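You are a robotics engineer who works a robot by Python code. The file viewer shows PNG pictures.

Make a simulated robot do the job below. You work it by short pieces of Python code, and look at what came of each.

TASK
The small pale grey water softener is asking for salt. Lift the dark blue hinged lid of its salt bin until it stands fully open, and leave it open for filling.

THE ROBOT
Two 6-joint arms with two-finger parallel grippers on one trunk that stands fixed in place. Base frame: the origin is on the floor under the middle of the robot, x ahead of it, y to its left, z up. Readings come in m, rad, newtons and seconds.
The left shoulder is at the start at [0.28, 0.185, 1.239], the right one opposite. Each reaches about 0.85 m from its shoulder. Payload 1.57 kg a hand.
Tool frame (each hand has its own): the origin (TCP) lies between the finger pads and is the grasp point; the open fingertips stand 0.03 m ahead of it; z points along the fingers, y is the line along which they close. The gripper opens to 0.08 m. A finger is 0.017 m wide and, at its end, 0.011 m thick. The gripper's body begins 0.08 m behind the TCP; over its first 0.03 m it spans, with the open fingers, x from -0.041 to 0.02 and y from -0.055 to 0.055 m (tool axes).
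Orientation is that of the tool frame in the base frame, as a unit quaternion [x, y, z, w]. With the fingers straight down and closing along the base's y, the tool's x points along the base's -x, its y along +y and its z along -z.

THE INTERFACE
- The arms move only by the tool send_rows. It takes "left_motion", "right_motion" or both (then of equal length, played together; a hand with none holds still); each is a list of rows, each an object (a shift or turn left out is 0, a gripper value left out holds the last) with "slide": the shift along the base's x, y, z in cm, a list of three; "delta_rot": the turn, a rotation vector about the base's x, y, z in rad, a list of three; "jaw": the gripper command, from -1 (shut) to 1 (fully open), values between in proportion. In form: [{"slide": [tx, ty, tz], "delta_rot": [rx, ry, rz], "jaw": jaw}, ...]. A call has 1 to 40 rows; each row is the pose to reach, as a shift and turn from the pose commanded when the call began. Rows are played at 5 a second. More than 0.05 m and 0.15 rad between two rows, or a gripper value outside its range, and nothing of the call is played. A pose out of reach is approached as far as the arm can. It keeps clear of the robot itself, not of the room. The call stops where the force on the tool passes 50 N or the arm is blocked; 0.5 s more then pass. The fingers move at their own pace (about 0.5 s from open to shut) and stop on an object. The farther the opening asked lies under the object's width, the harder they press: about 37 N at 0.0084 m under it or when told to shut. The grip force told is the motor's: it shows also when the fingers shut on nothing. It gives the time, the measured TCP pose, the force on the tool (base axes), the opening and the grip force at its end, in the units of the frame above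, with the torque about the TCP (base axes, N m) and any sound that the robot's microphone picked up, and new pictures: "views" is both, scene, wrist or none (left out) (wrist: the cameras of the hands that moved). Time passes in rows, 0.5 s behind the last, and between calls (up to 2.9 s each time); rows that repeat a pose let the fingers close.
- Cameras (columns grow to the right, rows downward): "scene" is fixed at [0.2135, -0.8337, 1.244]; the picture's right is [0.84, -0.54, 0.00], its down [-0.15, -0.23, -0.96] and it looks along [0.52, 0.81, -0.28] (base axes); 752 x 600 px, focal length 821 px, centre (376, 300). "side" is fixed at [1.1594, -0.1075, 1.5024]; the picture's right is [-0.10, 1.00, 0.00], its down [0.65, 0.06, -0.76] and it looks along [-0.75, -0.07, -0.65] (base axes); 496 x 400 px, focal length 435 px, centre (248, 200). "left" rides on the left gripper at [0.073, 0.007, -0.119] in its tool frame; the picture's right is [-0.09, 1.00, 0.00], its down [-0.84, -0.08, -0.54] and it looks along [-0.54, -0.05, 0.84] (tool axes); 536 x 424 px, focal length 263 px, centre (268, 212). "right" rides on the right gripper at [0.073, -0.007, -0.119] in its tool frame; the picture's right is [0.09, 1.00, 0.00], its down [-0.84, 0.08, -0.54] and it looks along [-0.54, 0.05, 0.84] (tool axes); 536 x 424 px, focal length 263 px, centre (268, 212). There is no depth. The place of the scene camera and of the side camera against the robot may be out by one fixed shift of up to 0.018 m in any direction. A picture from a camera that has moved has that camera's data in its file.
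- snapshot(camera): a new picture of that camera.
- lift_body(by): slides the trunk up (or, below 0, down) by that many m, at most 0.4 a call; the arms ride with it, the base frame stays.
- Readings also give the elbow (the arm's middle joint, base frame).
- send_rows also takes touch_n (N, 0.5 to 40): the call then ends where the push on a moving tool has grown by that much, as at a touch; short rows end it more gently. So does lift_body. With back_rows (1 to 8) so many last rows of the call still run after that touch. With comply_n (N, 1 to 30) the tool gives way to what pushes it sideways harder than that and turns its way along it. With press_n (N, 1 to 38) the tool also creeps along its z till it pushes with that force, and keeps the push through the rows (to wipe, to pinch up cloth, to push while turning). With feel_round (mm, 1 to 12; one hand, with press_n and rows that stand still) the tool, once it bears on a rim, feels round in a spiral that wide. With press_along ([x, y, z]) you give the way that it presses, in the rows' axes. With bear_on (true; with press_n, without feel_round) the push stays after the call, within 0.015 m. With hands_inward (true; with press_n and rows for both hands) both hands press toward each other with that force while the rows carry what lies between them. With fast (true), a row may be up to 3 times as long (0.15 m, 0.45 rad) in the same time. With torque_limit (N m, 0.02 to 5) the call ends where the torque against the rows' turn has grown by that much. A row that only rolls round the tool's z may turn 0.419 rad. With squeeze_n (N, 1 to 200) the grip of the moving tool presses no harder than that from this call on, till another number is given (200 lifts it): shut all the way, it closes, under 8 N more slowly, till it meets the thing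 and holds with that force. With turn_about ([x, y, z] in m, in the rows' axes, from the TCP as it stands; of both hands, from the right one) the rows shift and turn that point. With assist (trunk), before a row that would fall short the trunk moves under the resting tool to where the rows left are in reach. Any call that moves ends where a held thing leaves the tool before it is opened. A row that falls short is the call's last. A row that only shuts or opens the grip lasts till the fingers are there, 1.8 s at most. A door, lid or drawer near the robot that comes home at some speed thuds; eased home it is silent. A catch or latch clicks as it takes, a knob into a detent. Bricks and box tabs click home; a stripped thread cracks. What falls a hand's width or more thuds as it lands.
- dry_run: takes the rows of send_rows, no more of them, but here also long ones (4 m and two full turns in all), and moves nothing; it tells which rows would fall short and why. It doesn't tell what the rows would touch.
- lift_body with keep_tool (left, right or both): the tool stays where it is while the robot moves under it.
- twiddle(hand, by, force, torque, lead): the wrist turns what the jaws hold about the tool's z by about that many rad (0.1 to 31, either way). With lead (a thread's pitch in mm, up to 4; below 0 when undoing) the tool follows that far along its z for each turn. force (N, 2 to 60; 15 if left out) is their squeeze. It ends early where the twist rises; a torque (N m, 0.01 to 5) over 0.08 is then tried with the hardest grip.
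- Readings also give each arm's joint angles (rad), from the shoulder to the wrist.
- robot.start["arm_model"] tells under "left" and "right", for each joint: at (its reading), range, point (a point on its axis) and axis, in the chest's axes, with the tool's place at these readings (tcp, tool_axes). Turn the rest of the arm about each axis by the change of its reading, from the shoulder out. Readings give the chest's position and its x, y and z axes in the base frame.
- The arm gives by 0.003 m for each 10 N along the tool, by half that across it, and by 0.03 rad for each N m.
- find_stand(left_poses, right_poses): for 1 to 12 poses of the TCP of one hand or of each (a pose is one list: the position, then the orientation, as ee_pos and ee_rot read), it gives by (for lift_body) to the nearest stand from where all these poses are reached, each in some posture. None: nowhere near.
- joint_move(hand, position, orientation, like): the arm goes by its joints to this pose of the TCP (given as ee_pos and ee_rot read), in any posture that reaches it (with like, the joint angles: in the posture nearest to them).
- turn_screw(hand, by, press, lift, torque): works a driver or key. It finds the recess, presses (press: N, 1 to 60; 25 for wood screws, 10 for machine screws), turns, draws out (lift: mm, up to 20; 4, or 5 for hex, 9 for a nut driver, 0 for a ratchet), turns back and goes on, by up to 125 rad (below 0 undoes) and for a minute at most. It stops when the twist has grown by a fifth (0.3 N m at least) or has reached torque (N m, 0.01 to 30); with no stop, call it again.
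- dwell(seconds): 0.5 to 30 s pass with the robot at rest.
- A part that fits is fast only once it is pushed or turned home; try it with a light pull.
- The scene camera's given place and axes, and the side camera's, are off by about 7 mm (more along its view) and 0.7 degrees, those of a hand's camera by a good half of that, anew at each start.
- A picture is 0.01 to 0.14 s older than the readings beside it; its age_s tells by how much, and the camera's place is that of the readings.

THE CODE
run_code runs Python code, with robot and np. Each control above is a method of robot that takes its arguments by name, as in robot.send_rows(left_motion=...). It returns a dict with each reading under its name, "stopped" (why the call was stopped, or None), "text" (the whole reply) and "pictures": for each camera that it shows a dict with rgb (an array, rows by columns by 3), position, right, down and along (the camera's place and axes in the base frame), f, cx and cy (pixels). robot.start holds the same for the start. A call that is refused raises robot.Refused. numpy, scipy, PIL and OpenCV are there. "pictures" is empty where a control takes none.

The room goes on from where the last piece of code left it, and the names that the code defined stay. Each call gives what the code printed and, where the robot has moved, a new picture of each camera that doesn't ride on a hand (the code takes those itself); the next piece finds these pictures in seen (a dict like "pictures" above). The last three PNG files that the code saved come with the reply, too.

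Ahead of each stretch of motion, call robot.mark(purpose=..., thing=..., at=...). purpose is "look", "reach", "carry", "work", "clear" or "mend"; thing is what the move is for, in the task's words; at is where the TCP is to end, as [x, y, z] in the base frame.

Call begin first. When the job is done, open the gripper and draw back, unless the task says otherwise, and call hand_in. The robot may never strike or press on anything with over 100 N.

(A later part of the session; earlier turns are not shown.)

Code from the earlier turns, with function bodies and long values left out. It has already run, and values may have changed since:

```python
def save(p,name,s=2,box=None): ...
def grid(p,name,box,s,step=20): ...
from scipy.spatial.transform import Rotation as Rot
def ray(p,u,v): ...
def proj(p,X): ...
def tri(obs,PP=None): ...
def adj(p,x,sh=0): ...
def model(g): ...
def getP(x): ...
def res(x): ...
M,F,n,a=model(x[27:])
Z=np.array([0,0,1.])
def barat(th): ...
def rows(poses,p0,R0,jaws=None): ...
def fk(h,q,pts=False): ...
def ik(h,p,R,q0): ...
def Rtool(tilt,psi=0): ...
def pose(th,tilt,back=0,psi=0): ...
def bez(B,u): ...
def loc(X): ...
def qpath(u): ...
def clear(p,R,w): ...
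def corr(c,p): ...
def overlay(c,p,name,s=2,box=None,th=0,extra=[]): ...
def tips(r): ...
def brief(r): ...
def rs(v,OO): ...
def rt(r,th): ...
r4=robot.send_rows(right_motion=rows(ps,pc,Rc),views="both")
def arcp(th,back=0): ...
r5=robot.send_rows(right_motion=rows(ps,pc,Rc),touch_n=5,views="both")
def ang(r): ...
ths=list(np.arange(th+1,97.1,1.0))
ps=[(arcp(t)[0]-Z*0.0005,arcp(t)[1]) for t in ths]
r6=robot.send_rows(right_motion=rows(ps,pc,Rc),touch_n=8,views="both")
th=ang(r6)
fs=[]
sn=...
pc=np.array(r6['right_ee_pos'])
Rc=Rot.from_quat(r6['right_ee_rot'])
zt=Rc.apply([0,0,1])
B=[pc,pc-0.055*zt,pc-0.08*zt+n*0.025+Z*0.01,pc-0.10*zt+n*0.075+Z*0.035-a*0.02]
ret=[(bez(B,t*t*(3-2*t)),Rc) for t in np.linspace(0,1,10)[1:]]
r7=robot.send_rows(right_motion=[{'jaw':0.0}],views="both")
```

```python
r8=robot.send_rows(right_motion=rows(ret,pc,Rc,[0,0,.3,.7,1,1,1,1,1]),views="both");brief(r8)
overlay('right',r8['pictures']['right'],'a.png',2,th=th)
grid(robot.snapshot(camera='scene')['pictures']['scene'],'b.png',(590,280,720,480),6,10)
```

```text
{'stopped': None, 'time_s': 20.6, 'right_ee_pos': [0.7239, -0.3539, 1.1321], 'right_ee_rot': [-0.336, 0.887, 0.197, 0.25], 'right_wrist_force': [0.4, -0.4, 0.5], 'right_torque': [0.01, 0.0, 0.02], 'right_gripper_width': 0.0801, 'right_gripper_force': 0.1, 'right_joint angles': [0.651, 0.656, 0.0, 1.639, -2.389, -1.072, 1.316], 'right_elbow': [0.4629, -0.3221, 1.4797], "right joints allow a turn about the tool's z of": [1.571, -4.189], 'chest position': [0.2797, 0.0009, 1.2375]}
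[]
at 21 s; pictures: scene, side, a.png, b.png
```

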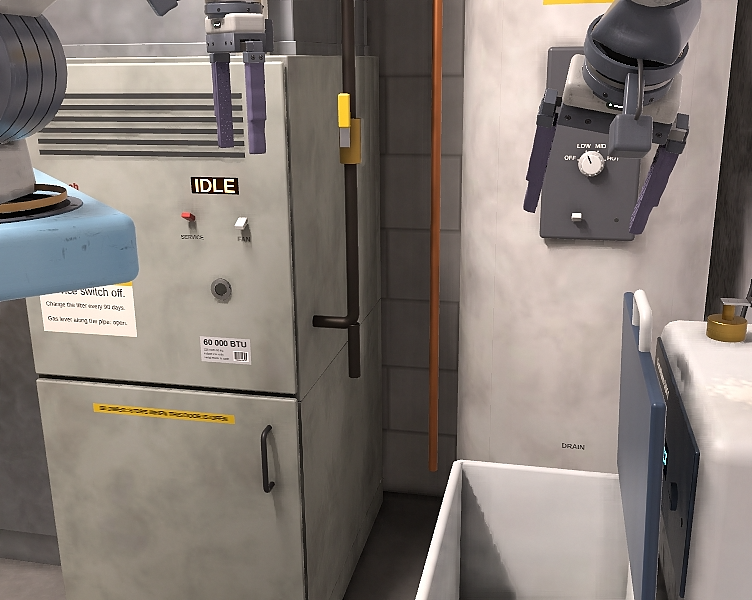

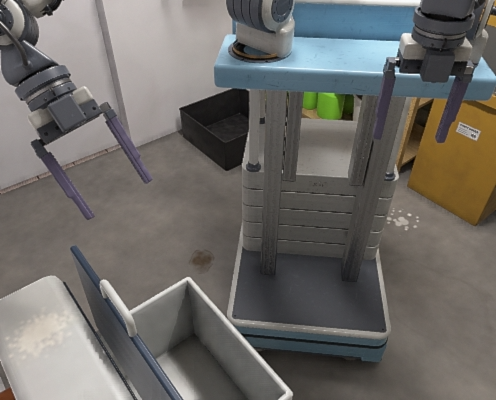

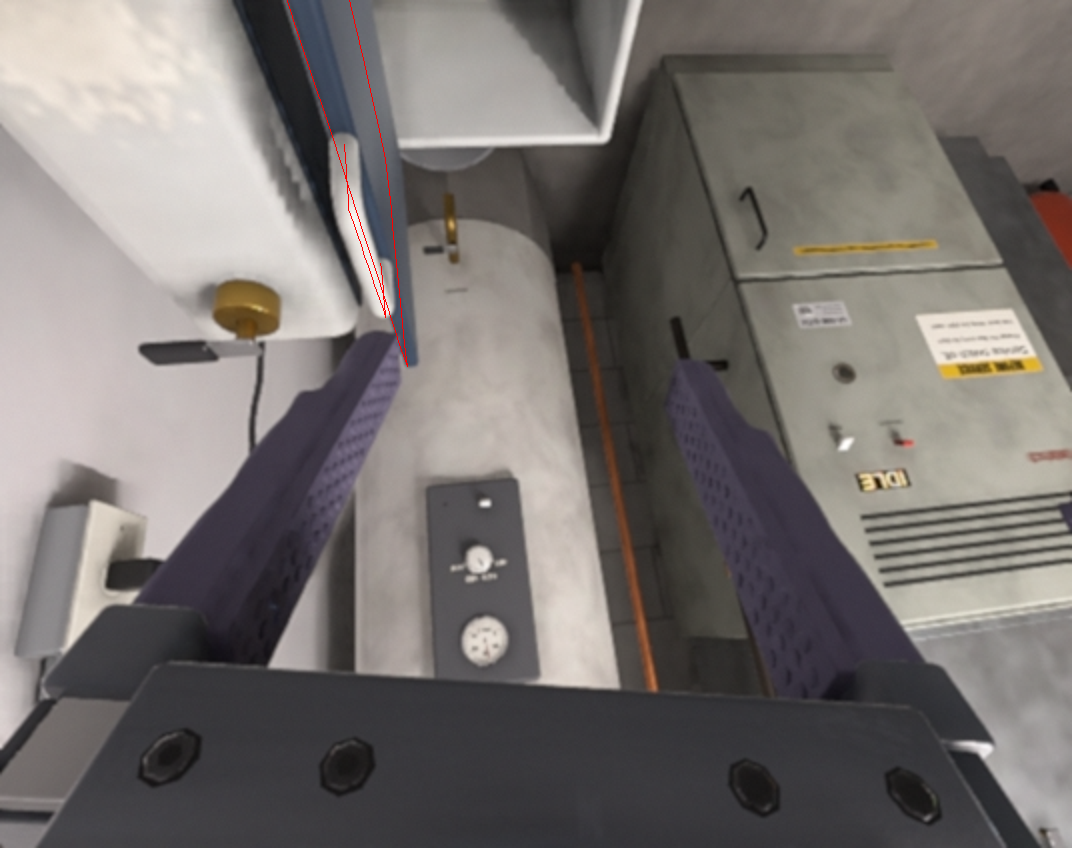

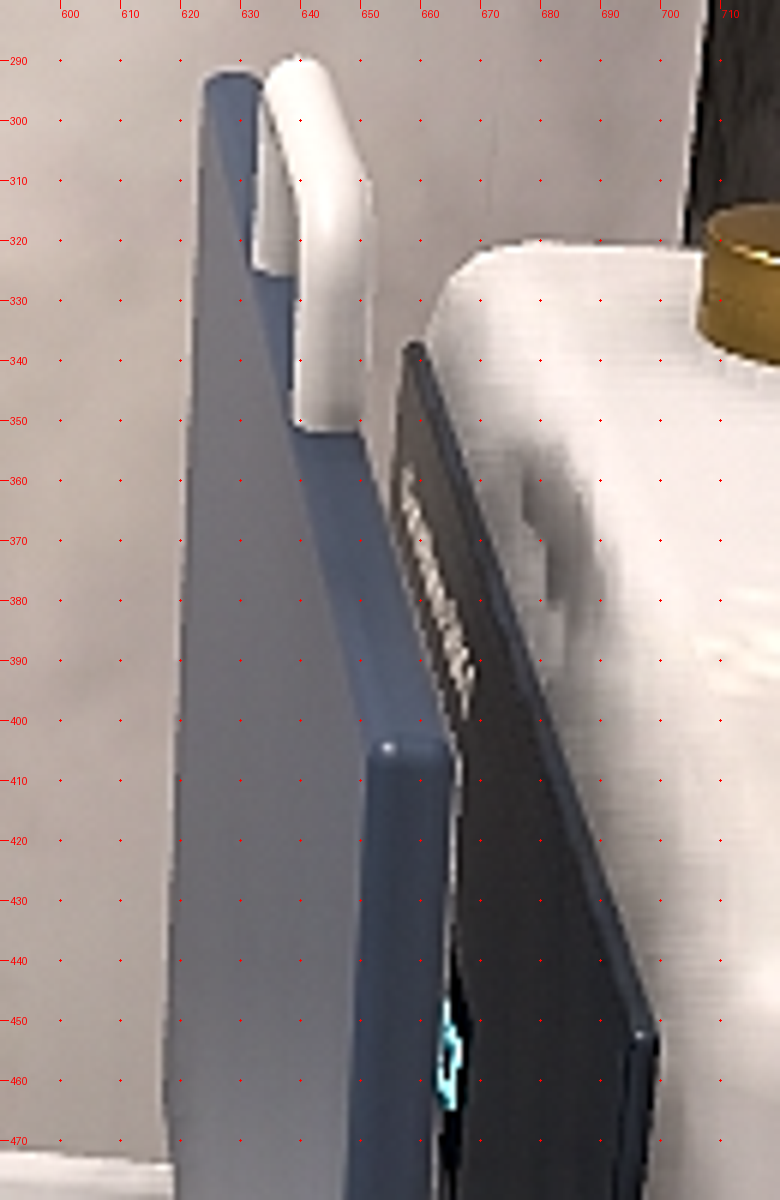

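Request:
hand_in()

```text
Handed in.
```

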